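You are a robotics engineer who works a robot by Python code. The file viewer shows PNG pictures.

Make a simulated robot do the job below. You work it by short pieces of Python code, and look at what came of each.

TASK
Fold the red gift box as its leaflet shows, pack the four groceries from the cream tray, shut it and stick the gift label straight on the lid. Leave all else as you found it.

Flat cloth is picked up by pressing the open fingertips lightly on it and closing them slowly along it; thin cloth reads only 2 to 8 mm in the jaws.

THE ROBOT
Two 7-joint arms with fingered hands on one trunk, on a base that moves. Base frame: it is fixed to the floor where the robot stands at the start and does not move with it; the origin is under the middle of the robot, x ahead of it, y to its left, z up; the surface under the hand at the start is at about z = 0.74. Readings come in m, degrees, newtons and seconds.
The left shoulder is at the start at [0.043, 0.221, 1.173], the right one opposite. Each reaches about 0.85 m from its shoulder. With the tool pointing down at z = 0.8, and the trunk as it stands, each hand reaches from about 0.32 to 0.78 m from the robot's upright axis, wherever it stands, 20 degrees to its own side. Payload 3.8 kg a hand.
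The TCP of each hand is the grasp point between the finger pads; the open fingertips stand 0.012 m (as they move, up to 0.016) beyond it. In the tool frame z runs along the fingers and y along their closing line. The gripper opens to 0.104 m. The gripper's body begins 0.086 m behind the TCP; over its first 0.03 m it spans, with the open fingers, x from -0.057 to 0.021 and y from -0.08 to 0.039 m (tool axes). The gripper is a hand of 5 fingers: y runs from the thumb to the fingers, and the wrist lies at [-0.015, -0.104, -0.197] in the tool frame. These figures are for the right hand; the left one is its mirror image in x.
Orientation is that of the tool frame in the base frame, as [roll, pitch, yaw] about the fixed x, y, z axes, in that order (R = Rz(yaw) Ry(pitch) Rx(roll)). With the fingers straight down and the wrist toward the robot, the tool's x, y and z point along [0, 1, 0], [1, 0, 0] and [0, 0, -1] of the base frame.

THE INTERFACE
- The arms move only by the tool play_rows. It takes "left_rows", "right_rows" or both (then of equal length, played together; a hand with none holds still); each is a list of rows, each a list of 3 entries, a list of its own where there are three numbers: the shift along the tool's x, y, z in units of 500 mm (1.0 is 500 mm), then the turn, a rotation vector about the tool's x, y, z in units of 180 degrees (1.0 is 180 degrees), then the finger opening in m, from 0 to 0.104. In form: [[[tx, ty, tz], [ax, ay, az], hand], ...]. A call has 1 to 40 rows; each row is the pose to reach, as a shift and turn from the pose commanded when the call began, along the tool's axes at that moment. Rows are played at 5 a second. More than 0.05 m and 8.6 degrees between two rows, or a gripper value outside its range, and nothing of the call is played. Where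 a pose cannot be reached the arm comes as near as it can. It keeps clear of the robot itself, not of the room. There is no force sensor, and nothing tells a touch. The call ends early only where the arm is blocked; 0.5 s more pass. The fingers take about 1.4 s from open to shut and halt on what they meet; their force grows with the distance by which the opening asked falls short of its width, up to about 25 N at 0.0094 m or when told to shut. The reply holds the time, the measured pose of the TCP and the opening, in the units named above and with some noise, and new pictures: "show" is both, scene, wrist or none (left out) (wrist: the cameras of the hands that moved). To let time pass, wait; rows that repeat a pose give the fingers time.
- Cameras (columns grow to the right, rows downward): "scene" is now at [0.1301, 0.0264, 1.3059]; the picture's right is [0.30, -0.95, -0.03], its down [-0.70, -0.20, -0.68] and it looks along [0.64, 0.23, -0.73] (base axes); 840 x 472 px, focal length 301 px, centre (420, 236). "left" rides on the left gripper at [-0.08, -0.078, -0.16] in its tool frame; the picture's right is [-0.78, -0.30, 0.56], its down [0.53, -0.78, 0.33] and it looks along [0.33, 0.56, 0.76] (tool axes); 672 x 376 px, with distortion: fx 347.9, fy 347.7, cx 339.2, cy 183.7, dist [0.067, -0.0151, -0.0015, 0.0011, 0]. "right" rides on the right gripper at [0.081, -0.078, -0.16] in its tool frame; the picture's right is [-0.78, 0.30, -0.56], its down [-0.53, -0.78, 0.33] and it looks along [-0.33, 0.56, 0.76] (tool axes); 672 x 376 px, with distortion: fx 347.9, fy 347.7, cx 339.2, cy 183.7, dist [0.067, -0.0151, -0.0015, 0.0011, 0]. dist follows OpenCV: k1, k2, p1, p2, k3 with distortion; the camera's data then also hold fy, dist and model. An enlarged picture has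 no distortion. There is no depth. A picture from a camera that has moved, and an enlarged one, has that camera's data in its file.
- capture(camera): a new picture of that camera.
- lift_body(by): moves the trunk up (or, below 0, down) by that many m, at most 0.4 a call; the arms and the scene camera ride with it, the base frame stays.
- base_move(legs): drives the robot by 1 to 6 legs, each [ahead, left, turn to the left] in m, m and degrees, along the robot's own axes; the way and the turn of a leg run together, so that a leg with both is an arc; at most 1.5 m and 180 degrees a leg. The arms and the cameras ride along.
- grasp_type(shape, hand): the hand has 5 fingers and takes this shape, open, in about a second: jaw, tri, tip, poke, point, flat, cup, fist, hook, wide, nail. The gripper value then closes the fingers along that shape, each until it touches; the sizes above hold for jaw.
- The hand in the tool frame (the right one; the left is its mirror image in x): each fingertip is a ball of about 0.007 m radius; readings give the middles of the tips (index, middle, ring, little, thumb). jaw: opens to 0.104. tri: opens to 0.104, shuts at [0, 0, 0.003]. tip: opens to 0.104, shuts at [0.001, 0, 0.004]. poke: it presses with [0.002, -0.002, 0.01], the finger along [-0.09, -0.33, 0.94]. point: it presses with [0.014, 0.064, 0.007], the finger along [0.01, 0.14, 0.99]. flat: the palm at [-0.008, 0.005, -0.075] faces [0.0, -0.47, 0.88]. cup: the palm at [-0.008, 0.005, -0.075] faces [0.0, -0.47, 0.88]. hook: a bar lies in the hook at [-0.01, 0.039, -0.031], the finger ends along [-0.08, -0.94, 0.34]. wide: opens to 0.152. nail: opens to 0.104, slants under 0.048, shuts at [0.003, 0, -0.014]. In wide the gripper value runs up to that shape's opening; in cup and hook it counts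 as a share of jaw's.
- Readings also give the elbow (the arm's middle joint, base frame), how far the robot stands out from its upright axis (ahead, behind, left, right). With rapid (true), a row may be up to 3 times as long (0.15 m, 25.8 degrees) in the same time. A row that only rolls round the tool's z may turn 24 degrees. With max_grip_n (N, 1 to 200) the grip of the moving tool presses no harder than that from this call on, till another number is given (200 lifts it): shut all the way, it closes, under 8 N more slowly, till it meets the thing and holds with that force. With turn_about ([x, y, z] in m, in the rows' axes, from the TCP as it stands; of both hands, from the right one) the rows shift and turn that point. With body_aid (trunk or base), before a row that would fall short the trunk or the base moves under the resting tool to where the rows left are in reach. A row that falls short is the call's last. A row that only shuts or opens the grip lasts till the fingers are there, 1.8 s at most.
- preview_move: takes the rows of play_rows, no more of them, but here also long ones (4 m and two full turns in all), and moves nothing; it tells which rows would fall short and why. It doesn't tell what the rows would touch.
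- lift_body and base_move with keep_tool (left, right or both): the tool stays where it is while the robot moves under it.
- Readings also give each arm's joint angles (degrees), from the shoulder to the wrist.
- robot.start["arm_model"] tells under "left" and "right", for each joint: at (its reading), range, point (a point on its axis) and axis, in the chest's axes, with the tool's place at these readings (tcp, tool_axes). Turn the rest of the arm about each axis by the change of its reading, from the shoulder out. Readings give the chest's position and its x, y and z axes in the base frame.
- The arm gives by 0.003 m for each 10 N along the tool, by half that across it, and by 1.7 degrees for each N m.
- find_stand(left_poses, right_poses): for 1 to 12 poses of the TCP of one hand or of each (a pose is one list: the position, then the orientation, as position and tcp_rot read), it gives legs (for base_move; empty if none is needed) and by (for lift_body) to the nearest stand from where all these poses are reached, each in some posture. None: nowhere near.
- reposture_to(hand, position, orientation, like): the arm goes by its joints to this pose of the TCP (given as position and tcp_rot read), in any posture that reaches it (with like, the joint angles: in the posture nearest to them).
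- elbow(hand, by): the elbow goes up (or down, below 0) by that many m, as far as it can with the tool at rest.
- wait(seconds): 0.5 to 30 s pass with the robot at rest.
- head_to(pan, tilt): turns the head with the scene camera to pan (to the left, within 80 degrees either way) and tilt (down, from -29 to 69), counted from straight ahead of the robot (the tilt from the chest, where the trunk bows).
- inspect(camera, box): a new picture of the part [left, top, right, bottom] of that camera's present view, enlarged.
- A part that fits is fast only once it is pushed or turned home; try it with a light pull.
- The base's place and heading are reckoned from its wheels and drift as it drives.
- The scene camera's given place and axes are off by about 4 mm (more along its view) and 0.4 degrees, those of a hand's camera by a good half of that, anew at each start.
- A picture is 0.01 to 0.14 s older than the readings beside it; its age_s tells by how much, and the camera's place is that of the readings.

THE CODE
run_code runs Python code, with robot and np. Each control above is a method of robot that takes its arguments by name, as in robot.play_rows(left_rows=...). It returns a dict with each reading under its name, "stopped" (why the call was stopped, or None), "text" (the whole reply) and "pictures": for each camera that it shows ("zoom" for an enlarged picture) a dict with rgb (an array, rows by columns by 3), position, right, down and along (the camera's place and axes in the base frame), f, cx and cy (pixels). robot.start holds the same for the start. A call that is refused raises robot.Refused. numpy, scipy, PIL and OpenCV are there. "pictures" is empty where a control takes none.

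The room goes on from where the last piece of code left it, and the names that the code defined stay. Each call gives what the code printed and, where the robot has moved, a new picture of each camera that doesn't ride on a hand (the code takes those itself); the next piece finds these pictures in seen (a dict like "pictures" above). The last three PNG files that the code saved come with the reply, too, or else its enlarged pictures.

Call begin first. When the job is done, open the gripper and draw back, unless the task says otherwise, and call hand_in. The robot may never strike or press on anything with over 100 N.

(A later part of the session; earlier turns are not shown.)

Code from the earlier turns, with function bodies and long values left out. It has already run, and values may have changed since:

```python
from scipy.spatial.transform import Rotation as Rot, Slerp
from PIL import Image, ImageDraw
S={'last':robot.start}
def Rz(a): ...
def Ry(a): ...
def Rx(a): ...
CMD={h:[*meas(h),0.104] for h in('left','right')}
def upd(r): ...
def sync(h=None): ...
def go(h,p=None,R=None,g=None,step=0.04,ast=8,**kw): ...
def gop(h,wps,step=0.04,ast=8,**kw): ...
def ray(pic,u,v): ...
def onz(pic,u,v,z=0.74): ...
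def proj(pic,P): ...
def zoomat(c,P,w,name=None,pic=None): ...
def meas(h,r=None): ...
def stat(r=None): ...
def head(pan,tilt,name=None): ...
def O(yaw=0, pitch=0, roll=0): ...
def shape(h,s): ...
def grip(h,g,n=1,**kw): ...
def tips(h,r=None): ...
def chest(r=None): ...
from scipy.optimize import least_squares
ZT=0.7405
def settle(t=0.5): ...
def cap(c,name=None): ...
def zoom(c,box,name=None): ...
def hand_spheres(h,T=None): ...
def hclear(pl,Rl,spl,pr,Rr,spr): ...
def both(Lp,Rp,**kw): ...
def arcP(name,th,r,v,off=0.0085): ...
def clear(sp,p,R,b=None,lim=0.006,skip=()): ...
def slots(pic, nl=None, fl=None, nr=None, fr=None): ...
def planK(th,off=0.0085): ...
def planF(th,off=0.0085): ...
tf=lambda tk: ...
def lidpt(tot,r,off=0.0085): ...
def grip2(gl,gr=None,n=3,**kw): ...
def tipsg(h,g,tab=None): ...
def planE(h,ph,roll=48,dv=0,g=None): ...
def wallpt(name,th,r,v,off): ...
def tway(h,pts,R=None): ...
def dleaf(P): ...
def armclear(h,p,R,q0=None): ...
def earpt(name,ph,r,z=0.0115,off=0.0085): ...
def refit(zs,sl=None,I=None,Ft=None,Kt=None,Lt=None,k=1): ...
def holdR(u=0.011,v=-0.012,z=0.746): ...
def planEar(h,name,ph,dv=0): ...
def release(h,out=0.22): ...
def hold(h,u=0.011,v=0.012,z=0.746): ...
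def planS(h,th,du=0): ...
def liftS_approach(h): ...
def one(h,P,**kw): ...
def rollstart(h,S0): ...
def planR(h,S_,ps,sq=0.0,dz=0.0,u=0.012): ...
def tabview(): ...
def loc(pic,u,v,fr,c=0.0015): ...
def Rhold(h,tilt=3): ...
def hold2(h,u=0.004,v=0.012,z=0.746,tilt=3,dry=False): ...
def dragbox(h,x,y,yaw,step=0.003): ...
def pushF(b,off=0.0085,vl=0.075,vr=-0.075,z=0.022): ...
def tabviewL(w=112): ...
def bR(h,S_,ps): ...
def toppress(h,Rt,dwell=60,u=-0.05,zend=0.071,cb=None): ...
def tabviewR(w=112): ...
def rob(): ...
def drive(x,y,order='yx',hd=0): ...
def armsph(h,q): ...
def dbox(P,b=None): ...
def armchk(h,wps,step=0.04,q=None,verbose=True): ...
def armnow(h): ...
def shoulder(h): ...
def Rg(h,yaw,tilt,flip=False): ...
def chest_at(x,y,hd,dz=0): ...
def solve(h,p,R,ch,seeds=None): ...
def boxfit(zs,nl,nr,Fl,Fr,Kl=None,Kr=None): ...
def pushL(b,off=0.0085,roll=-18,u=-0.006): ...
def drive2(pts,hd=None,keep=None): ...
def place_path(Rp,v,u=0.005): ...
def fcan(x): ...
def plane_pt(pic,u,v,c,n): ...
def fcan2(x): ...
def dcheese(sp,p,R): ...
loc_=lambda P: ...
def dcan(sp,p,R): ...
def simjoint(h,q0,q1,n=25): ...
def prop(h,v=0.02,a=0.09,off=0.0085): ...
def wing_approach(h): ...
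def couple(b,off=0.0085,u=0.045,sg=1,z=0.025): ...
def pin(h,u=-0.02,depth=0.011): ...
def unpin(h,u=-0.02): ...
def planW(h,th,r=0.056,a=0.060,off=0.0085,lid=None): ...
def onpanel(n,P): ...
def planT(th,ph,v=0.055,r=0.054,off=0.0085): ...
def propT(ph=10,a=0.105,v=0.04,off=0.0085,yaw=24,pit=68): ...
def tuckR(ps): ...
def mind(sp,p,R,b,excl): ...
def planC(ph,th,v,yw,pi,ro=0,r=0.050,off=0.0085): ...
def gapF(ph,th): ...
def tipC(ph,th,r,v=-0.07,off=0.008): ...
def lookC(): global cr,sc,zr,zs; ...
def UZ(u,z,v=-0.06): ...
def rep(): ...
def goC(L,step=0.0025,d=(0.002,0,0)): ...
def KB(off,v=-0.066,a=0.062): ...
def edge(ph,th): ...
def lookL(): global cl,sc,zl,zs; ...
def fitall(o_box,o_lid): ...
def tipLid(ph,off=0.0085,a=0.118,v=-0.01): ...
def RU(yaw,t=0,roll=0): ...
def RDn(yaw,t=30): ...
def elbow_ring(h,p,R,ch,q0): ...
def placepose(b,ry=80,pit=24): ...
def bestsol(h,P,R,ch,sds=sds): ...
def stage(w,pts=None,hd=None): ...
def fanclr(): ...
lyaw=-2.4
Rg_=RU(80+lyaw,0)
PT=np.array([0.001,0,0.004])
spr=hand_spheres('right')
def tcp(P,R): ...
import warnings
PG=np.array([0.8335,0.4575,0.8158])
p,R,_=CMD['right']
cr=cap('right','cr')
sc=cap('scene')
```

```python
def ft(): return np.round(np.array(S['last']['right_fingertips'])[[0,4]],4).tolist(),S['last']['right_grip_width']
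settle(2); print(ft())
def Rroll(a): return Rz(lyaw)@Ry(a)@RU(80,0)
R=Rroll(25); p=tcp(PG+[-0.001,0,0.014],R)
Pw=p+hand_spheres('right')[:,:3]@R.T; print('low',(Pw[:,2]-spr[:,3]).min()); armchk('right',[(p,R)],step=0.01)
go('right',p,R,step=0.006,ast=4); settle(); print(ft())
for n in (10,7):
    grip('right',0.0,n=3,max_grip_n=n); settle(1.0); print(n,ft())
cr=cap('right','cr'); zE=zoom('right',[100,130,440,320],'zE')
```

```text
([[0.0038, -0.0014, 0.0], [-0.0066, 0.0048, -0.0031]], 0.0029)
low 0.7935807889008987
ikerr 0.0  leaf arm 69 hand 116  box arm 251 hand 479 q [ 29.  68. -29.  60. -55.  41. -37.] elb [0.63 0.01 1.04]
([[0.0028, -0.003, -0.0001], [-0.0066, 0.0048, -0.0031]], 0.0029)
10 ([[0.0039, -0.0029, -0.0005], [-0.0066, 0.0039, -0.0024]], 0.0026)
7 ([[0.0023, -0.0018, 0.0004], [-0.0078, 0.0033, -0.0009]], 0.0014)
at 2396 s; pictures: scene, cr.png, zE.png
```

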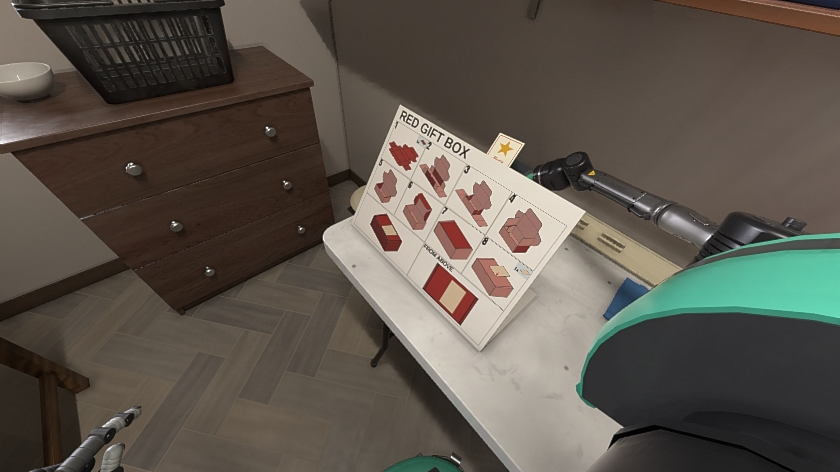

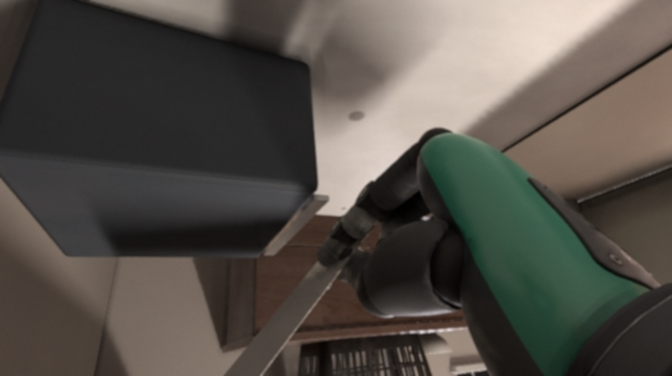

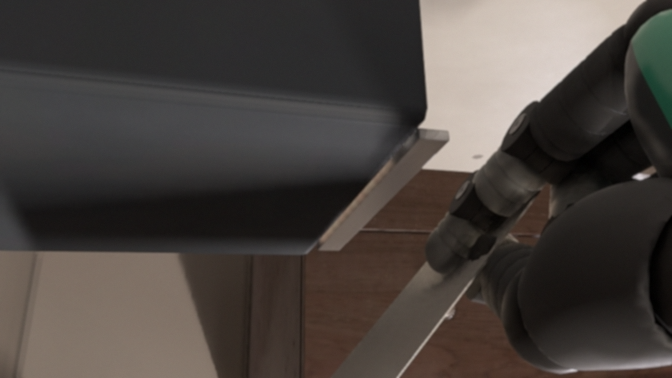

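```python
grip('right',0.0,n=2,max_grip_n=10); settle(); print(ft())
R=Rroll(25)
w=[(np.array([0.822,0.44,0.86]),R),(np.array([0.815,0.33,0.875]),R),(np.array([0.81,0.25,0.885]),R)]
o=armchk('right',w,step=0.015); assert o[:,4:].min()>30
gop('right',w,step=0.012); settle(); stat(); print(ft(),fanclr())
cr=cap('right','cr'); sc=cap('scene'); zF=zoomat('scene',meas('right')[0]+[0.02,0,0.04],140,'zF',sc)
```

```text
([[0.003, -0.0019, -0.0001], [-0.007, 0.0031, -0.0011]], 0.0007)
ikerr 0.0  leaf arm 80 hand 137  box arm 255 hand 350 q [ 28. 114. -74.  93.  29.  39. -94.] elb [ 0.62 -0.08  1.24]
left [0.0047 0.3895 0.8094] [  0.1 -30.1  52.4] g 0.0958 err mm [-0.5  1.7 -0.7] ang 0.0 J [-57.9, 46.4, 15.3, 141.9, -0.6, -8.5, 35.3] elb [-0.32  0.01  1.04]
right [0.8116 0.2516 0.8835] [-81.  65. 177.] g 0.001 err mm [ 1.6  1.6 -1.5] ang 0.5 J [22.2, 114.2, -71.0, 92.7, 33.4, 40.7, -96.5] elb [ 0.62 -0.07  1.24]
t 2402.0 stopped None chest [0.134 0.025 1.154]
([[0.0024, -0.003, -0.0003], [-0.007, 0.0033, -0.0012]], 0.001) 0.194
at 2402 s; pictures: scene, cr.png, zF.png
```

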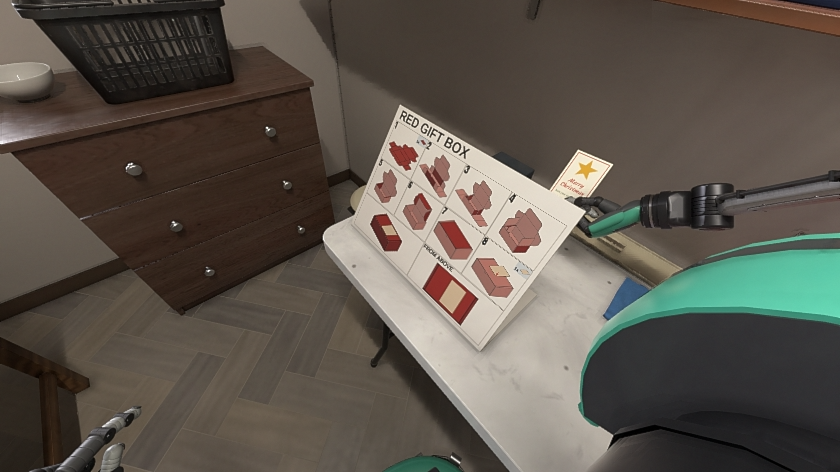

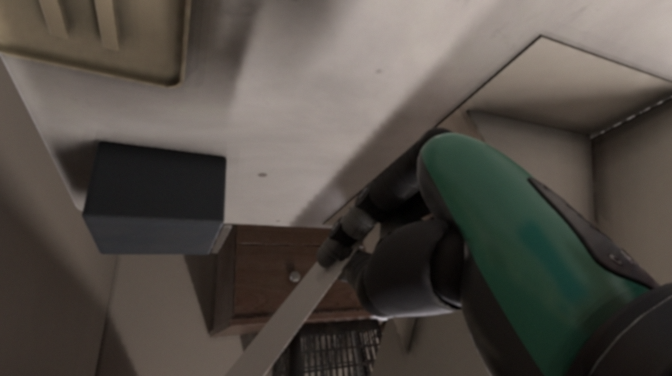

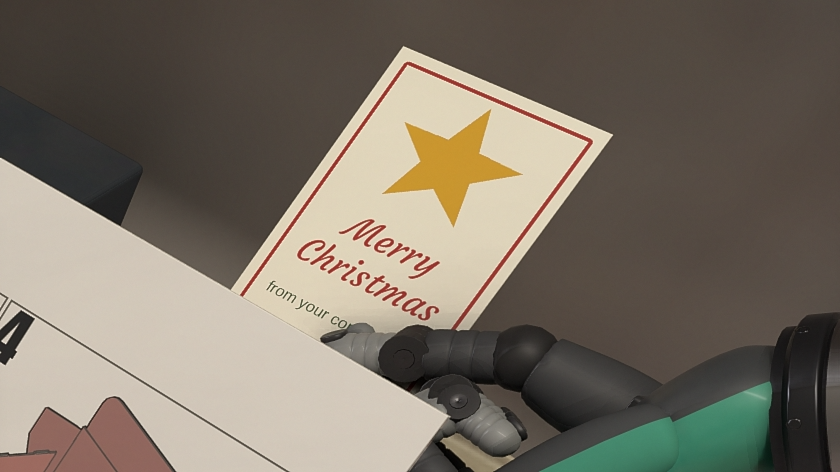

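```python
drive2([(0.04,0.015)],keep='right'); drive2([(0.04,0.015)],hd=56,keep='right'); stat(); print(ft(),fanclr())
stage([(np.array([0.78,0.13,0.89]),Rroll(25)),(np.array([0.73,0.07,0.90]),Rz(-10)@Rroll(25))],[(0.02,0.015)],28); print(ft(),fanclr())
sc=head(-25,45,'sc')
```

```text
robot [ 0.046  0.012 75.8  ]
robot [ 0.041  0.012 55.6  ]
left [0.0462 0.4088 0.8092] [  0.2 -30.1  32.3] g 0.0958 err mm [0. 0. 0.] ang 0.0 J [-57.9, 46.4, 15.3, 141.9, -0.6, -8.5, 35.3] elb [-0.39  0.16  1.04]
right [0.8136 0.2491 0.8825] [-81.   65.  176.4] g 0.001 err mm [0. 0. 0.] ang 0.0 J [51.3, 62.4, -40.4, 50.0, -57.0, 62.1, -46.7] elb [ 0.52 -0.11  1.05]
t 2409.3 stopped None chest [0.045 0.025 1.153]
([[0.0024, -0.003, -0.0003], [-0.007, 0.0033, -0.0012]], 0.001) 0.184
ikerr 0.0  leaf arm 178 hand 153  box arm 181 hand 199 q [ 31. 111. -67.  96.  12.  39. -82.] elb [ 0.47 -0.24  1.23]
robot [ 0.02   0.017 46.9  ]
left [0.0849 0.4078 0.8104] [  0.1 -30.1  23.6] g 0.0958 err mm [0. 0. 0.] ang 0.0 J [-57.9, 46.4, 15.3, 141.9, -0.6, -8.5, 35.3] elb [-0.38  0.23  1.04]
right [0.7302 0.0698 0.9009] [-79.9  64.8 167.6] g 0.001 err mm [0. 0. 0.] ang 0.0 J [8.7, 97.6, -30.9, 86.6, -13.5, 40.6, -61.8] elb [ 0.45 -0.28  1.17]
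t 2415.3 stopped None chest [0.025 0.026 1.154]
leaf arm 272 hand 165  box arm 210 hand 200
None
([[0.0024, -0.003, -0.0003], [-0.007, 0.0033, -0.0012]], 0.001) 0.113
at 2416 s; pictures: scene, sc.png
```

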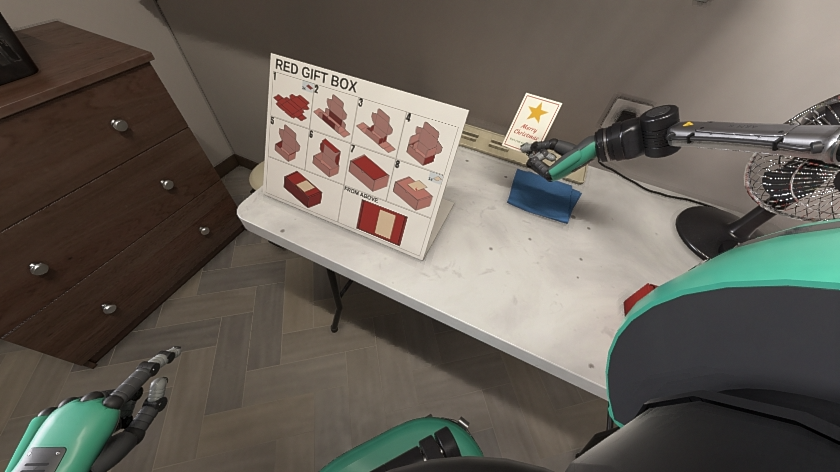

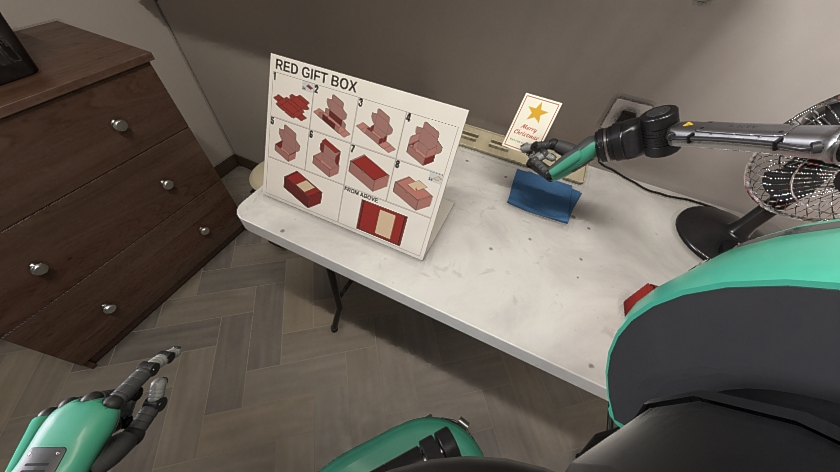

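```python
zG=zoomat('scene',meas('right')[0]+[0.02,0,0.04],120,'zG',sc); poseG=meas('right')
stage([(np.array([0.62,-0.02,0.92]),Rz(-18)@Rroll(25))])
rr=upd(robot.base_move(legs=[[0,0,-25.0]],keep_tool='right')); print(rr['text'][:400]); settle(); sync(); stat(); print(rob(),ft(),fanclr())
```

```text
ikerr 0.0  leaf arm 277 hand 167  box arm 175 hand 129 q [ 37. 124. -76. 118.  19.  31. -92.] elb [ 0.36 -0.32  1.27]
left [0.0848 0.4077 0.8104] [  0.1 -30.1  23.6] g 0.0958 err mm [-0.1 -0.1  0. ] ang 0.0 J [-57.9, 46.4, 15.3, 141.9, -0.6, -8.5, 35.3] elb [-0.38  0.23  1.04]
right [ 0.6199 -0.0197  0.9196] [-79.6  65.1 159.9] g 0.001 err mm [-0.1  0.3 -0.4] ang 0.2 J [36.7, 124.8, -75.8, 118.1, 20.2, 31.3, -92.5] elb [ 0.36 -0.32  1.28]
t 2418.5 stopped None chest [0.025 0.026 1.154]
leaf arm 352 hand 198  box arm 177 hand 130
None
clock: 2422.6
left_position: [0.1538, 0.3912, 0.8088]
left_tcp_rot: [149.9, -0.1, 102.5]
left_grip_width: 0.0958
left_shape: point
left_fingertips: [[-0.0136, 0.0623, 0.0005], [0.0098, -0.0071, -0.0583], [0.0254, -0.01, -0.0628], [0.037, -0.0108, -0.0669], [-0.0181, 0.0304, -0.0271]]
left_joint angles: [-58.1, 46.4, 15.5, 142.1, -0.5, -8.6, 35.3]
left_elbow: [-0.3404, 0.3088, 1.0411]
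right_positio
left [0.2456 0.3411 0.8088] [  0.1 -30.1  -1.9] g 0.0958 err mm [0. 0. 0.] ang 0.0 J [-58.1, 46.4, 15.5, 142.1, -0.5, -8.6, 35.3] elb [-0.25  0.38  1.04]
right [ 0.6205 -0.0253  0.9197] [-79.8  65.2 159.5] g 0.001 err mm [0. 0. 0.] ang 0.0 J [-33.3, 113.1, 11.8, 106.3, -5.5, 26.5, -62.9] elb [ 0.34 -0.38  1.22]
t 2423.1 stopped None chest [0.029 0.023 1.153]
[ 0.0194  0.0177 21.4   ] ([[0.0024, -0.003, -0.0003], [-0.007, 0.0033, -0.0012]], 0.001) 0.128
at 2423 s; pictures: scene, zG.png
```

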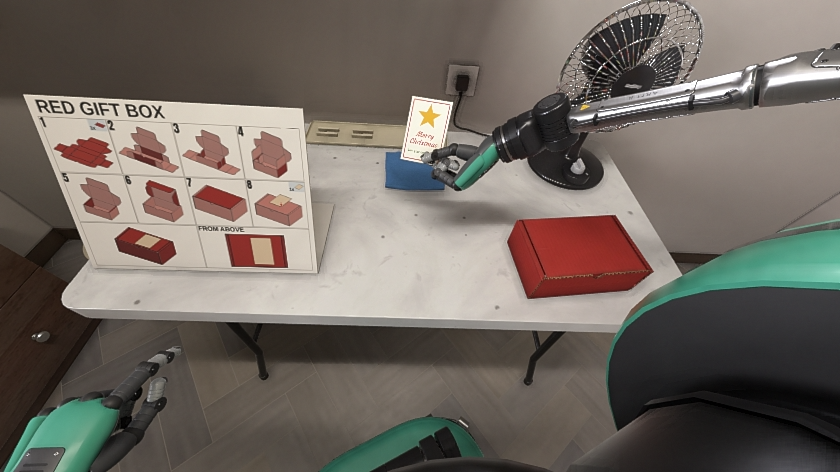

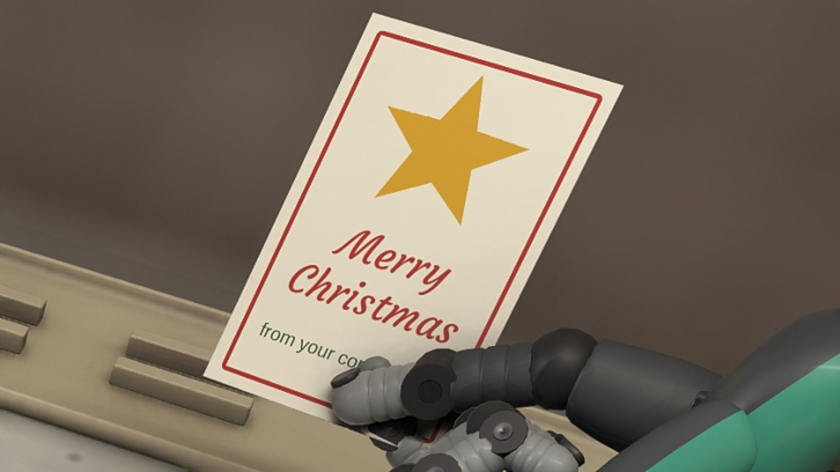

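```python
LW,LH=0.038,0.0565   # half width, half length
LP={'fl':(LH,LW),'fr':(LH,-LW),'nl':(-LH,LW),'nr':(-LH,-LW)}
def fitlab(obs,init):
    # obs: (pic,(p,R),u,v,(a,b)); label pose (t,Q) in that hand's tool frame
    def f(x):
        t=x[:3]/1000; Q=Rot.from_rotvec(x[3:]/100).as_matrix()@init[1]; e=[]
        for pic,(p,R),u,v,ab in obs:
            P=p+R@(t+Q@np.array([*(LP[ab] if isinstance(ab,str) else ab),0])); c,d=ray(pic,u,v); w=P-c; e+=list((w-(w@d)*d)*1000)
        return np.r_[e,(x[:3]-init[0]*1000)*0.01,x[3:]*0.003]
    s=least_squares(f,np.r_[init[0]*1000,0,0,0]); t=s.x[:3]/1000; Q=Rot.from_rotvec(s.x[3:]/100).as_matrix()@init[1]
    print('resid',np.round(np.linalg.norm(s.fun[:-6].reshape(-1,3),axis=1),1),'t',np.round(t,4),'axes',np.round(Q.T,3).tolist(),'pinch on label',np.round(Q.T@(np.array([0,0,0.002])-t),4))
    return t,Q
stage([(np.array([0.54,-0.03,0.92]),Rz(-18)@Rroll(25))])
drive2([(0.0194,0.0177)],hd=0,keep='right'); print(ft())
drive2([(0.02,-0.10)]); stat()
sc=head(-3,42); zH=zoomat('scene',meas('right')[0]+[0.02,0,0.04],150,'zH',sc); poseH=meas('right'); cr=cap('right'); zI=zoom('right',[180,200,420,376],'zI')
```

```text
ikerr 0.0  leaf arm 359 hand 202  box arm 176 hand 123 q [ -7. 110. -16. 123.  -8.  19. -65.] elb [ 0.3  -0.41  1.23]
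left [0.2455 0.3411 0.8088] [  0.1 -30.1  -1.9] g 0.0958 err mm [-0.1  0.   0. ] ang 0.0 J [-58.1, 46.4, 15.5, 142.1, -0.5, -8.6, 35.3] elb [-0.25  0.38  1.04]
right [ 0.5381 -0.0297  0.9199] [-79.8  65.1 159.8] g 0.001 err mm [-1.9  0.3 -0.1] ang 0.1 J [-5.5, 109.8, -16.7, 123.8, -10.7, 19.2, -62.3] elb [ 0.29 -0.41  1.23]
t 2424.9 stopped None chest [0.029 0.023 1.153]
leaf arm 379 hand 207  box arm 177 hand 124
None
robot [0.02  0.021 0.3  ]
([[0.0024, -0.003, -0.0003], [-0.007, 0.0033, -0.0012]], 0.001)
robot [ 0.015 -0.103  0.1  ]
left [0.3482 0.1131 0.8101] [  0.1 -30.1 -23.5] g 0.0958 err mm [0. 0. 0.] ang 0.0 J [-58.1, 46.4, 15.5, 142.1, -0.5, -8.6, 35.3] elb [-0.1   0.33  1.04]
right [ 0.5374 -0.1541  0.92  ] [-80.1  65.  159.1] g 0.001 err mm [0. 0. 0.] ang 0.0 J [-56.1, 134.0, 38.6, 107.2, -3.6, 23.1, -62.3] elb [ 0.27 -0.52  1.22]
t 2431.1 stopped None chest [ 0.029 -0.104  1.153]
at 2432 s; pictures: scene, zH.png, zI.png
```

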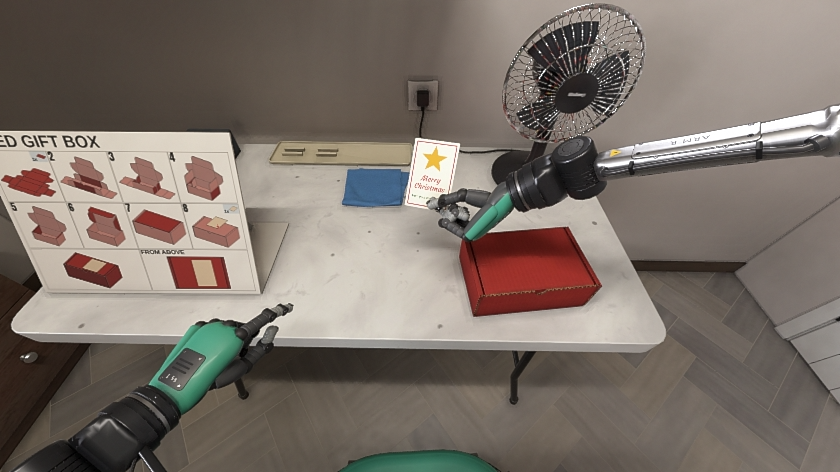

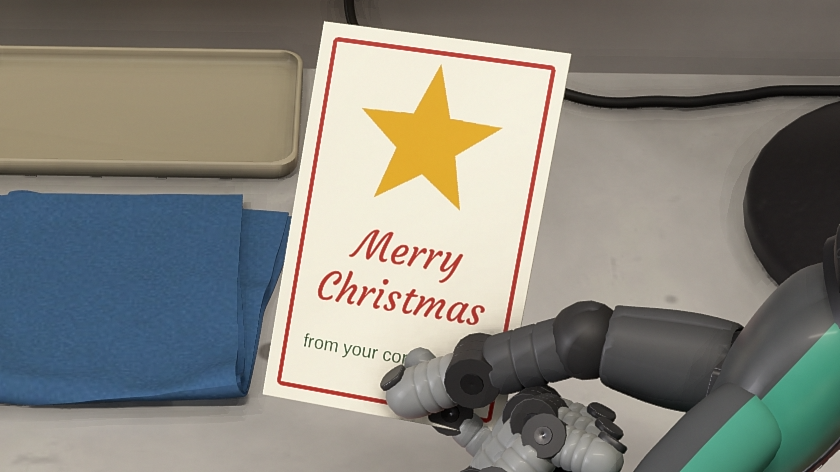

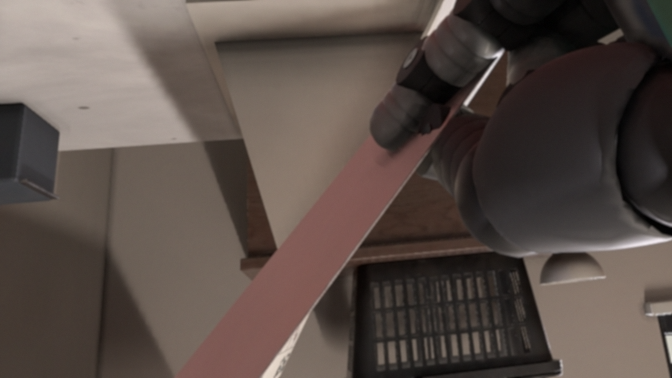

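```python
Q0=np.array([[0,-1,0],[0,0,1],[-1,0,0]],float).T
obsR=[(zG,poseG,374,12,'fl'),(zG,poseG,624,86,'fr'),(zG,poseG,203,376,'nl'),(zH,poseH,325,21,'fl'),(zH,poseH,572,53,'fr'),(zH,poseH,263,394,'nl'),(zI,poseH,503,53,'nr')]
tR,QR=fitlab(obsR,(np.array([0,-0.045,0.008]),Q0))
def labW(h,t,Q,pose=None):
    p,R=pose or meas(h); return p+R@t,R@Q
def corners(c,A): return np.array([c+A@np.array([*LP[k],0]) for k in ('fl','fr','nr','nl')])
c,A=labW('right',tR,QR); print(np.round(c,3),np.round(A.T,2))
def drawlab(pic,c,A,name):
    im=Image.fromarray(pic['rgb']); d=ImageDraw.Draw(im); C=corners(c,A); uv=proj(pic,np.vstack([C,C[:1]])); d.line([tuple(x) for x in uv],fill=(0,255,0)); im.save(name+'.png')
drawlab(zI,c,A,'ov')
shape('left','tri'); grip('left',0.03); settle(); print(np.round(S['last']['left_fingertips'],4))
```

```text
resid [1.6 0.7 0.5 1.3 2.9 1.9 3.1] t [ 0.0039 -0.0429  0.0109] axes [[0.214, -0.974, 0.069], [-0.142, 0.039, 0.989], [-0.966, -0.222, -0.13]] pinch on label [-0.0433 -0.0066 -0.0046]
[ 0.563 -0.153  0.956] [[ 0.58 -0.19  0.79]
 [ 0.37  0.93 -0.05]
 [-0.72  0.32  0.61]]
tri 0.0955 [[-0.0091, 0.058, 0.0032], [0.0086, 0.0553, 0.0043], [0.025, -0.0086, -0.0587], [0.0356, -0.0096, -0.0642], [-0.0014, -0.0531, 0.0027]]
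[[-0.0088  0.0214  0.0037]
 [ 0.0092  0.0223  0.0038]
 [ 0.0261 -0.0073 -0.0547]
 [ 0.0357 -0.008  -0.0622]
 [ 0.0004 -0.0232  0.0028]]
at 2436 s; pictures: scene, ov.png
```

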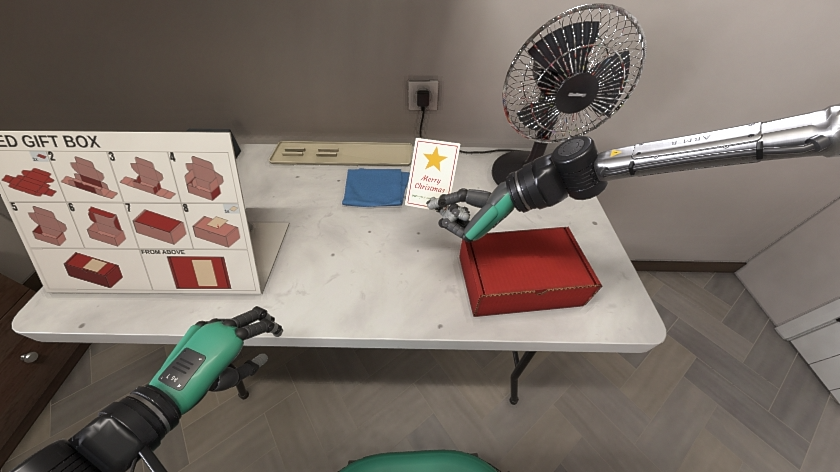

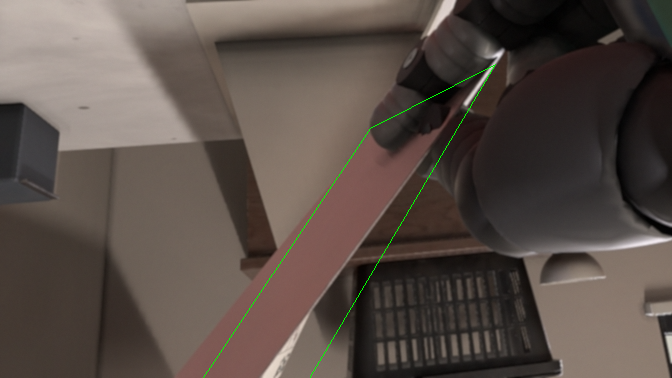

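```python
EDG={'L':('nl','fl'),'R':('nr','fr'),'N':('nl','nr'),'F':('fl','fr')}
def fitlab(obs,init,wts=None):
    def f(x):
        t=x[:3]/1000; Q=Rot.from_rotvec(x[3:]/100).as_matrix()@init[1]; e=[]
        for pic,(p,R),u,v,ab in obs:
            c,d=ray(pic,u,v); W_=lambda k:p+R@(t+Q@np.array([*(LP[k] if isinstance(k,str) else k),0]))
            if isinstance(ab,str) and ab in EDG:
                P0,P1=W_(EDG[ab][0]),W_(EDG[ab][1]); n=np.cross(P1-P0,d); n/=np.linalg.norm(n); e+=[(P0-c)@n*1000,0,0]
            else:
                w=W_(ab)-c; e+=list((w-(w@d)*d)*1000)
        return np.r_[e,(x[:3]-init[0]*1000)*0.01,x[3:]*0.003]
    s=least_squares(f,np.r_[init[0]*1000,0,0,0]); t=s.x[:3]/1000; Q=Rot.from_rotvec(s.x[3:]/100).as_matrix()@init[1]
    print('resid',np.round(np.linalg.norm(s.fun[:-6].reshape(-1,3),axis=1),1),'t',np.round(t,4),'axes',np.round(Q.T,3).tolist(),'pinch on label',np.round(Q.T@(np.array([0,0,0.002])-t),4))
    return t,Q
obsR+=[(zI,poseH,262,376,'R'),(zI,poseH,400,190,'R'),(zI,poseH,178,376,'L'),(zI,poseH,360,147,'L')]
tR,QR=fitlab(obsR,(tR,QR))
psi=np.radians(-70); zL=np.array([np.cos(psi),np.sin(psi),0]); yL=np.array([0,0,1.]); GL=np.stack([np.cross(yL,zL),yL,zL],1); gL=np.array([0.002,0.025,0]); PTL=np.array([0,0,0.003])
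def leftfor(c,A,back=0): 
    R=A@GL; return c+A@gL-R@PTL-R[:,2]*back,R
def rightfor(c,A):
    R=A@QR.T; return c-R@tR,R
sdl=[[10,40,-20,110,60,-40,-40],[10,50,-20,110,-60,40,80],[0,60,-20,110,90,-60,-30],[0,60,-20,110,-90,60,130]]
spl=hand_spheres('left'); spr=hand_spheres('right')
for yw,pit,rol in ((0,-30,15),(-10,-30,25),(0,-20,25),(-10,-40,20),(10,-30,25)):
    A=Rz(yw)@Ry(pit)@Rx(rol); c=np.array([0.50,-0.12,0.95])
    pl,Rl2=leftfor(c,A); pr,Rr2=rightfor(c,A)
    print((yw,pit,rol),'L',bestsol('left',pl,Rl2,chest(),sdl)[:1],'R',bestsol('right',pr,Rr2,chest(),[S['last']['right_joint angles'],[20,60,-30,100,-60,60,-70]]),hclear(pl,Rl2,spl,pr,Rr2,spr),'low',np.round((pr+spr[:,:3]@Rr2.T)[:,2].min(),3))
A=Rz(4)@Rx(30); c=np.array([0.494,-0.336,0.84])
for y in (-0.15,-0.22,-0.28): print(y,bestsol('left',*leftfor(c,A),chest_at(0.02,y,0),sdl))
```

```text
resid [1.  0.8 0.8 1.9 2.4 1.8 4.3 0.7 0.1 0.6 0.1] t [ 0.0078 -0.0429  0.0121] axes [[0.278, -0.956, 0.094], [-0.17, 0.047, 0.984], [-0.945, -0.29, -0.149]] pinch on label [-0.0442 -0.0066 -0.0035]
(0, -30, 15) L [(41, [21.0, 18.0, -18.0, 89.0, -41.0, 70.0, 48.0], [0.16, 0.2, 0.88])] R [(31, [46.0, 39.0, -45.0, 90.0, -57.0, 84.0, -37.0], [0.23, -0.49, 0.97]), (0, [-66.0, 145.0, 37.0, 90.0, 15.0, 66.0, -82.0], [0.31, -0.48, 1.19])] (39, 'index', 'index') low 0.886
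(-10, -30, 25) L [(44, [27.0, 23.0, -21.0, 89.0, -44.0, 71.0, 54.0], [0.18, 0.22, 0.9])] R [(38, [39.0, 39.0, -42.0, 91.0, -53.0, 77.0, -43.0], [0.21, -0.49, 0.96])] (39, 'index', 'index') low 0.874
(0, -20, 25) L [(43, [19.0, 26.0, -20.0, 101.0, -47.0, 55.0, 63.0], [0.15, 0.24, 0.89])] R [(23, [45.0, 34.0, -45.0, 80.0, -48.0, 92.0, -39.0], [0.24, -0.47, 0.96])] (39, 'index', 'index') low 0.858
(-10, -40, 20) L [(33, [29.0, 18.0, -20.0, 80.0, -42.0, 82.0, 42.0], [0.2, 0.2, 0.9])] R [(43, [39.0, 42.0, -42.0, 97.0, -60.0, 72.0, -44.0], [0.21, -0.51, 0.96]), (0, [-66.0, 141.0, 37.0, 97.0, 20.0, 53.0, -96.0], [0.3, -0.5, 1.19])] (39, 'index', 'index') low 0.874
(10, -30, 25) L [(36, [11.0, 23.0, -17.0, 108.0, -51.0, 48.0, 50.0], [0.11, 0.23, 0.88])] R [(12, [52.0, 28.0, -46.0, 68.0, -53.0, 103.0, -51.0], [0.27, -0.44, 0.97])] (39, 'index', 'index') low 0.874
-0.15 [(32, [21.0, 9.0, -39.0, 89.0, -64.0, 32.0, 73.0], [0.16, 0.1, 0.87]), (23, [15.0, -0.0, -28.0, 89.0, -80.0, 42.0, 78.0], [0.13, 0.05, 0.86])]
-0.22 [(41, [17.0, 18.0, -34.0, 95.0, -59.0, 37.0, 73.0], [0.14, 0.07, 0.87]), (30, [11.0, 7.0, -22.0, 95.0, -76.0, 47.0, 79.0], [0.12, 0.02, 0.86])]
-0.28 [(47, [14.0, 24.0, -28.0, 97.0, -54.0, 42.0, 72.0], [0.13, 0.05, 0.88]), (35, [9.0, 12.0, -16.0, 97.0, -71.0, 52.0, 79.0], [0.11, -0.01, 0.86])]
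at 2436 s; pictures: none, as the robot has not moved
```

```python
r=upd(robot.elbow(hand='right',by=-0.2)); settle(); sync(); stat(); print(ft())
Ah=Rz(-10)@Ry(-30)@Rx(22); ch_=np.array([0.50,-0.10,0.96])
w=[rightfor(ch_,Ah)]; o=armchk('right',w,step=0.02); assert o[:,4:].min()>25
gop('right',w,step=0.015,ast=5); settle(); print(ft())
pl,Rl2=leftfor(ch_,Ah,0.07)
w=[(np.array([0.39,0.06,0.90]),O(-45,50)),(pl,Rl2)]; o=armchk('left',w,step=0.02); assert o[:,4:].min()>25
gop('left',w,step=0.02,ast=6); settle(); sync(); stat()
c,A=labW('right',tR,QR); poseJ=meas('right')
sc=cap('scene'); zJ=zoomat('scene',c,190,'zJ',sc); cl=cap('left','cl'); zK=zoomat('left',c,260,'zK',cl)
```

```text
left [0.3483 0.1133 0.8101] [  0.1 -30.1 -23.5] g 0.0297 err mm [0. 0. 0.] ang 0.0 J [-58.9, 46.5, 16.6, 143.0, -0.3, -8.7, 35.5] elb [-0.1   0.34  1.04]
right [ 0.5373 -0.1539  0.92  ] [-80.1  65.  159.1] g 0.001 err mm [0. 0. 0.] ang 0.0 J [-63.3, 128.1, 49.5, 107.8, -25.5, 25.0, -44.6] elb [ 0.26 -0.54  1.18]
t 2437.6 stopped None chest [ 0.03  -0.103  1.148]
([[0.0024, -0.003, -0.0003], [-0.007, 0.0033, -0.0012]], 0.001)
ikerr 0.0  leaf arm 472 hand 295  box arm 108 hand 46 q [-66. 144.  38.  95.  24.  59. -89.] elb [ 0.31 -0.48  1.19]
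([[0.0024, -0.003, -0.0003], [-0.007, 0.0033, -0.0012]], 0.001)
ikerr 0.0  leaf arm 42 hand 28  box arm 395 hand 243 q [ 28.  44. -29.  92. -19.  74.  44.] elb [0.17 0.31 0.95]
left [ 0.4779 -0.0092  0.9785] [  77.2  -53.6 -151.1] g 0.0297 err mm [0. 0. 0.] ang 0.0 J [29.9, 45.8, -32.1, 91.5, -16.6, 72.9, 42.5] elb [0.17 0.32 0.96]
right [ 0.4653 -0.101   0.9336] [-110.2   44.1  157.7] g 0.001 err mm [0. 0. 0.] ang 0.0 J [-67.6, 143.2, 38.9, 94.8, 22.9, 58.8, -88.6] elb [ 0.31 -0.48  1.19]
t 2444.3 stopped None chest [ 0.03  -0.104  1.151]
at 2444 s; pictures: scene, zJ.png, cl.png, zK.png
```

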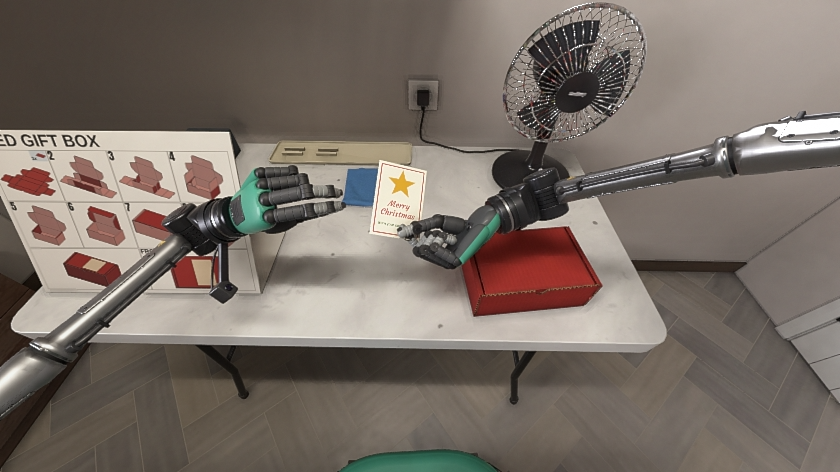

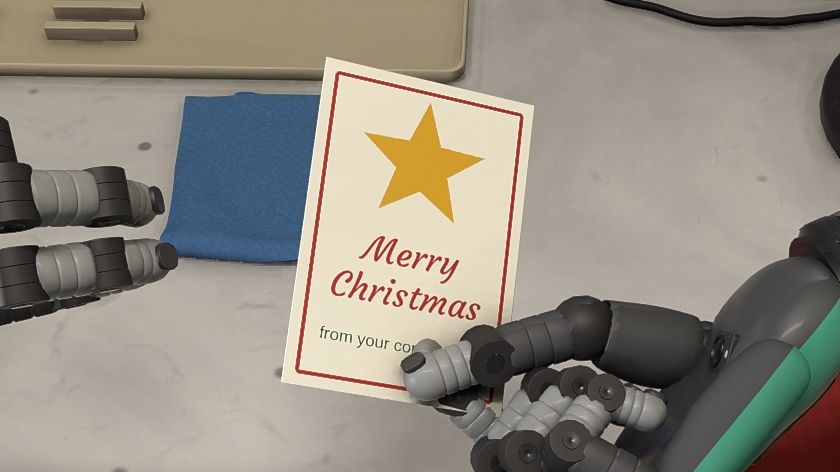

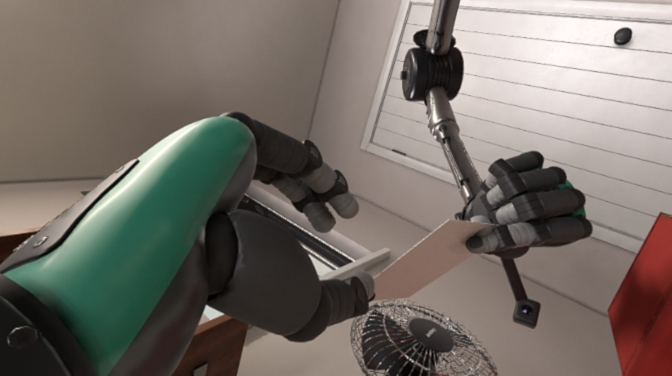

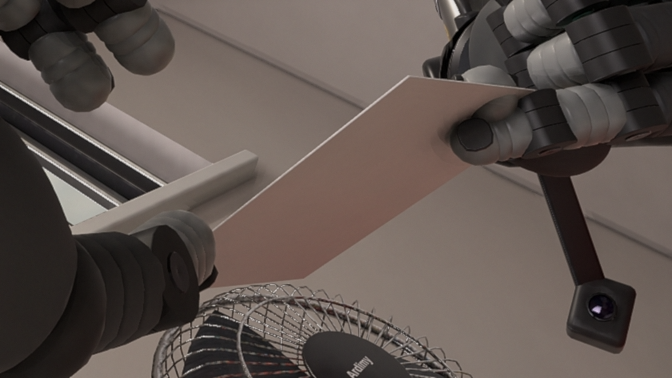

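```python
obs=[(zJ,poseJ,326,57,'fl'),(zJ,poseJ,534,105,'fr'),(zJ,poseJ,281,381,'nl'),(zK,poseJ,409,76,'nl'),(zK,poseJ,532,90,'nr'),(zK,poseJ,304,277,'fr'),(zK,poseJ,215,229,'L'),(zK,poseJ,300,162,'L')]
tR,QR=fitlab(obs,(tR,QR)); c,A=labW('right',tR,QR); print(np.round(c,4),np.round(A.T,2))
w=[leftfor(c,A,0.035),leftfor(c,A,0.0)]; o=armchk('left',w,step=0.01)
print(hclear(*w[-1],hand_spheres('left'),*meas('right'),hand_spheres('right')))
gop('left',w,step=0.008,ast=4); settle(); stat()
print(np.round((tips('left')[[0,1,4]]-c)@A,4))
sc=cap('scene'); zJ2=zoomat('scene',c,190,'zJ2',sc); cl=cap('left'); zK2=zoomat('left',c,260,'zK2',cl); drawlab(zK2,c,A,'ov')
```

```text
resid [1.2 1.  2.  2.7 5.6 2.1 1.2 0.1] t [ 0.0094 -0.0437  0.0142] axes [[0.328, -0.938, 0.108], [-0.111, 0.075, 0.991], [-0.938, -0.337, -0.08]] pinch on label [-0.0454 -0.0078 -0.005 ]
[ 0.5032 -0.0986  0.9612] [[ 0.88 -0.13  0.46]
 [ 0.    0.96  0.27]
 [-0.48 -0.23  0.85]]
ikerr 0.0  leaf arm 21 hand 6  box arm 323 hand 184 q [ 35.  35. -37.  85. -19.  70.  43.] elb [0.2  0.27 0.93]
(41, 'index', 'index')
left [ 0.504  -0.0694  0.9698] [  79.3  -58.1 -153.4] g 0.0297 err mm [-0.1  2.5  0.7] ang 0.2 J [35.5, 35.1, -37.6, 84.3, -18.9, 69.8, 43.1] elb [0.2  0.27 0.94]
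right [ 0.4651 -0.1008  0.9337] [-110.2   44.1  157.7] g 0.001 err mm [-0.2  0.1  0.1] ang 0.0 J [-67.6, 143.2, 38.9, 94.8, 22.9, 58.8, -88.6] elb [ 0.31 -0.48  1.19]
t 2447.3 stopped None chest [ 0.029 -0.103  1.153]
[[-0.0061  0.0239  0.0215]
 [ 0.0109  0.0299  0.0223]
 [ 0.0021  0.0279 -0.0232]]
at 2447 s; pictures: scene, zJ2.png, zK2.png, ov.png
```

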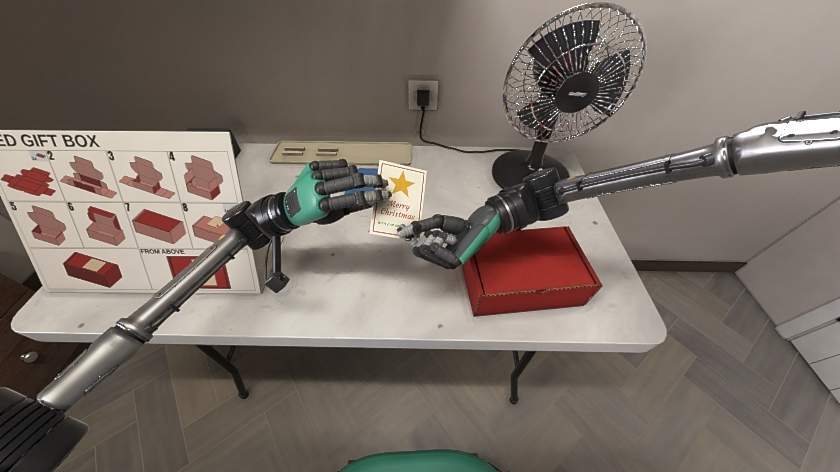

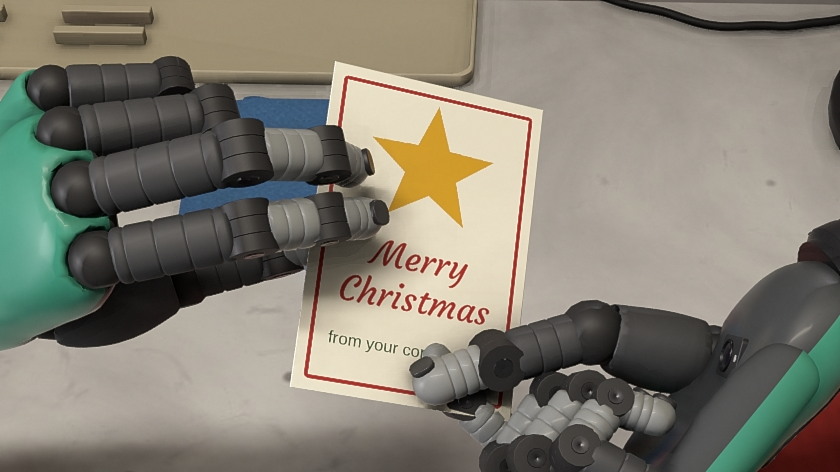

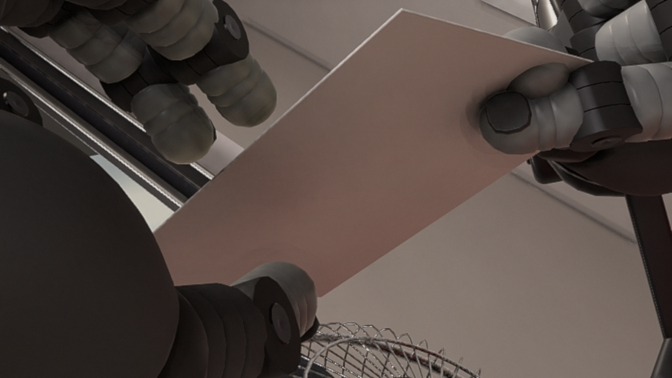

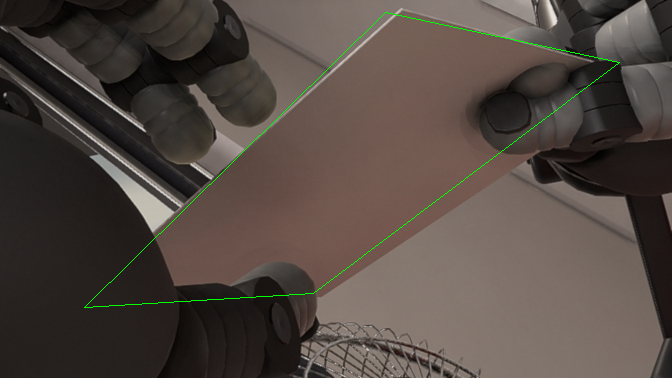

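```python
poseK=meas('right')
obs=[(zJ,poseJ,326,57,'fl'),(zJ,poseJ,534,105,'fr'),(zJ,poseJ,281,381,'nl'),(zK,poseJ,409,76,'nl'),(zK,poseJ,520,89,'N'),(zK,poseJ,304,277,'fr'),(zK,poseJ,215,229,'L'),
     (zK2,poseK,402,9,'nl'),(zK2,poseK,585,58,'N'),(zK2,poseK,320,296,'R'),(zK2,poseK,520,165,'R'),(zK2,poseK,155,232,'L'),(zJ2,poseK,335,62,'fl'),(zJ2,poseK,543,110,'fr'),(zJ2,poseK,290,386,'nl')]
tR,QR=fitlab(obs,(tR,QR)); c,A=labW('right',tR,QR)
print(np.round((tips('left')[[0,1,4]]-c)@A,4), np.round(A.T@meas('left')[1],2))
zl_=zoom('scene',[150,110,330,310],'zl')
for nm,uv,z in (('TR',(231,131),1.009),('BR',(262,293),ZT)): print(nm,np.round(onz(sc,*uv,z),4))
armnow('left')
```

```text
resid [1.2 1.  1.  1.  0.5 0.3 0.2 1.3 1.1 0.6 1.  0.7 0.9 0.8 0.9] t [ 0.01   -0.0418  0.0139] axes [[0.288, -0.952, 0.102], [-0.167, 0.055, 0.984], [-0.943, -0.3, -0.143]] pinch on label [-0.0439 -0.0077 -0.0014]
[[-0.0034  0.0253  0.0212]
 [ 0.0135  0.0314  0.021 ]
 [ 0.0028  0.0267 -0.0239]] [[ 0.94  0.05  0.34]
 [ 0.34  0.06 -0.94]
 [-0.06  1.    0.04]]
TR [0.6261 0.1721 1.009 ]
BR [0.4802 0.1864 0.7405]
leaf arm 24 hand 10  box arm 325 hand 186
at 2447 s; pictures: zl.png
```

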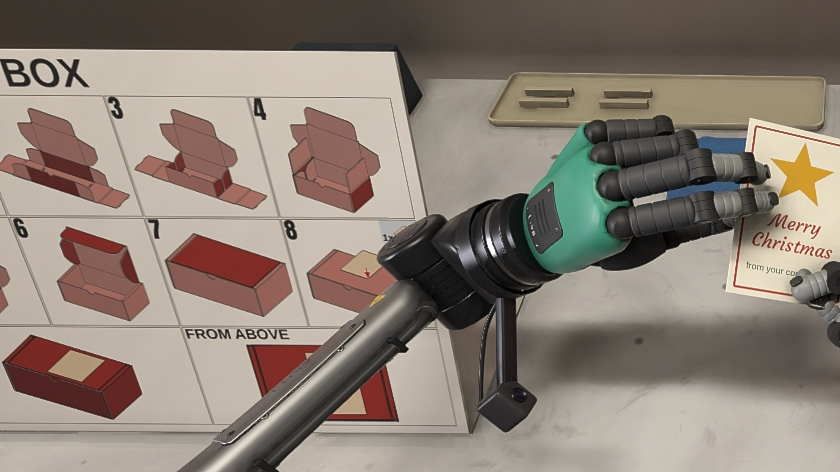

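```python
r=rob(); drive2([(r[0]-0.025,r[1]-0.035)]); armnow('left')
c,A=labW('right',tR,QR); gL=np.array([0.0,0.0245,0])
pl,Rl2=leftfor(c,A); go('left',pl,Rl2,step=0.004,ast=3); settle()
grip('left',0.010); settle()
c,A=labW('right',tR,QR); print(np.round((tips('left')[[0,1,4]]-c)@A,4), np.round(A.T@meas('left')[1],2),ft())
cl=cap('left'); zK3=zoomat('left',c,260,'zK3',cl); drawlab(zK3,c,A,'ov')
```

```text
robot [-0.009 -0.14   0.   ]
leaf arm 64 hand 49  box arm 293 hand 161
[[-0.009   0.0205  0.0121]
 [ 0.0081  0.0271  0.0113]
 [-0.0009  0.0242 -0.0127]] [[ 0.94  0.    0.35]
 [ 0.35  0.   -0.94]
 [-0.    1.    0.  ]] ([[0.0024, -0.003, -0.0003], [-0.007, 0.0033, -0.0012]], 0.001)
at 2452 s; pictures: scene, zK3.png, ov.png
```

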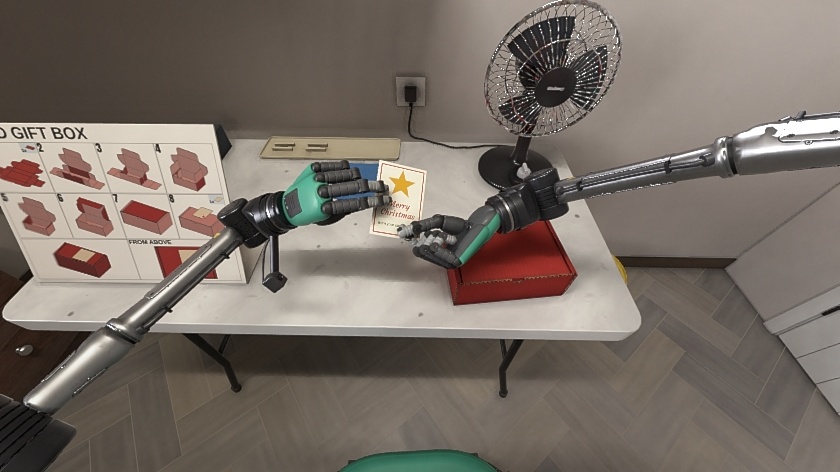

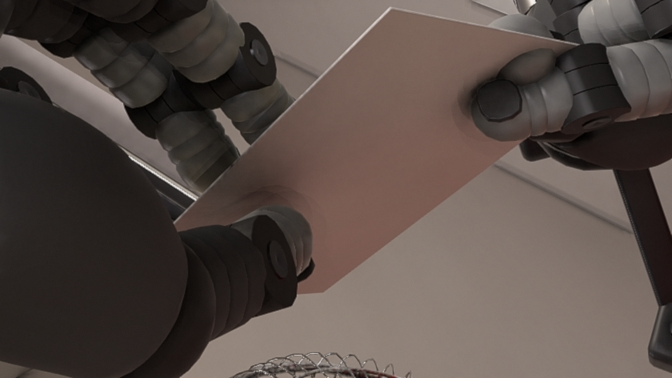

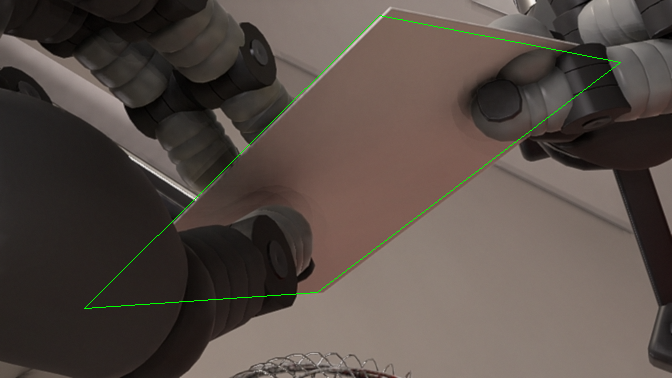

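```python
def ftl(): return np.round(np.array(S['last']['left_fingertips'])[[0,1,4]],4).tolist(),S['last']['left_grip_width']
grip('left',0.0,n=3,max_grip_n=5); settle(); print(ftl(),ft())
for i in range(3): settle(2); print(ftl())
cl=cap('left'); zK3=zoomat('left',c,260,'zK3',cl); sc=cap('scene'); zJ2=zoomat('scene',c,190,'zJ2',sc)
```

```text
([[-0.0089, 0.0064, 0.0035], [0.0092, 0.0055, 0.0038], [-0.0002, -0.0073, 0.0026]], 0.0) ([[0.0024, -0.003, -0.0003], [-0.007, 0.0033, -0.0012]], 0.001)
([[-0.0089, 0.0064, 0.0035], [0.0089, 0.0057, 0.0041], [-0.0002, -0.0073, 0.0026]], 0.0002)
([[-0.0089, 0.0064, 0.0035], [0.0089, 0.0057, 0.0041], [-0.0002, -0.0073, 0.0026]], 0.0002)
([[-0.0092, 0.0049, 0.0042], [0.0091, 0.0047, 0.0025], [-0.0002, -0.0073, 0.0026]], 0.0008)
at 2460 s; pictures: scene, zK3.png, zJ2.png
```

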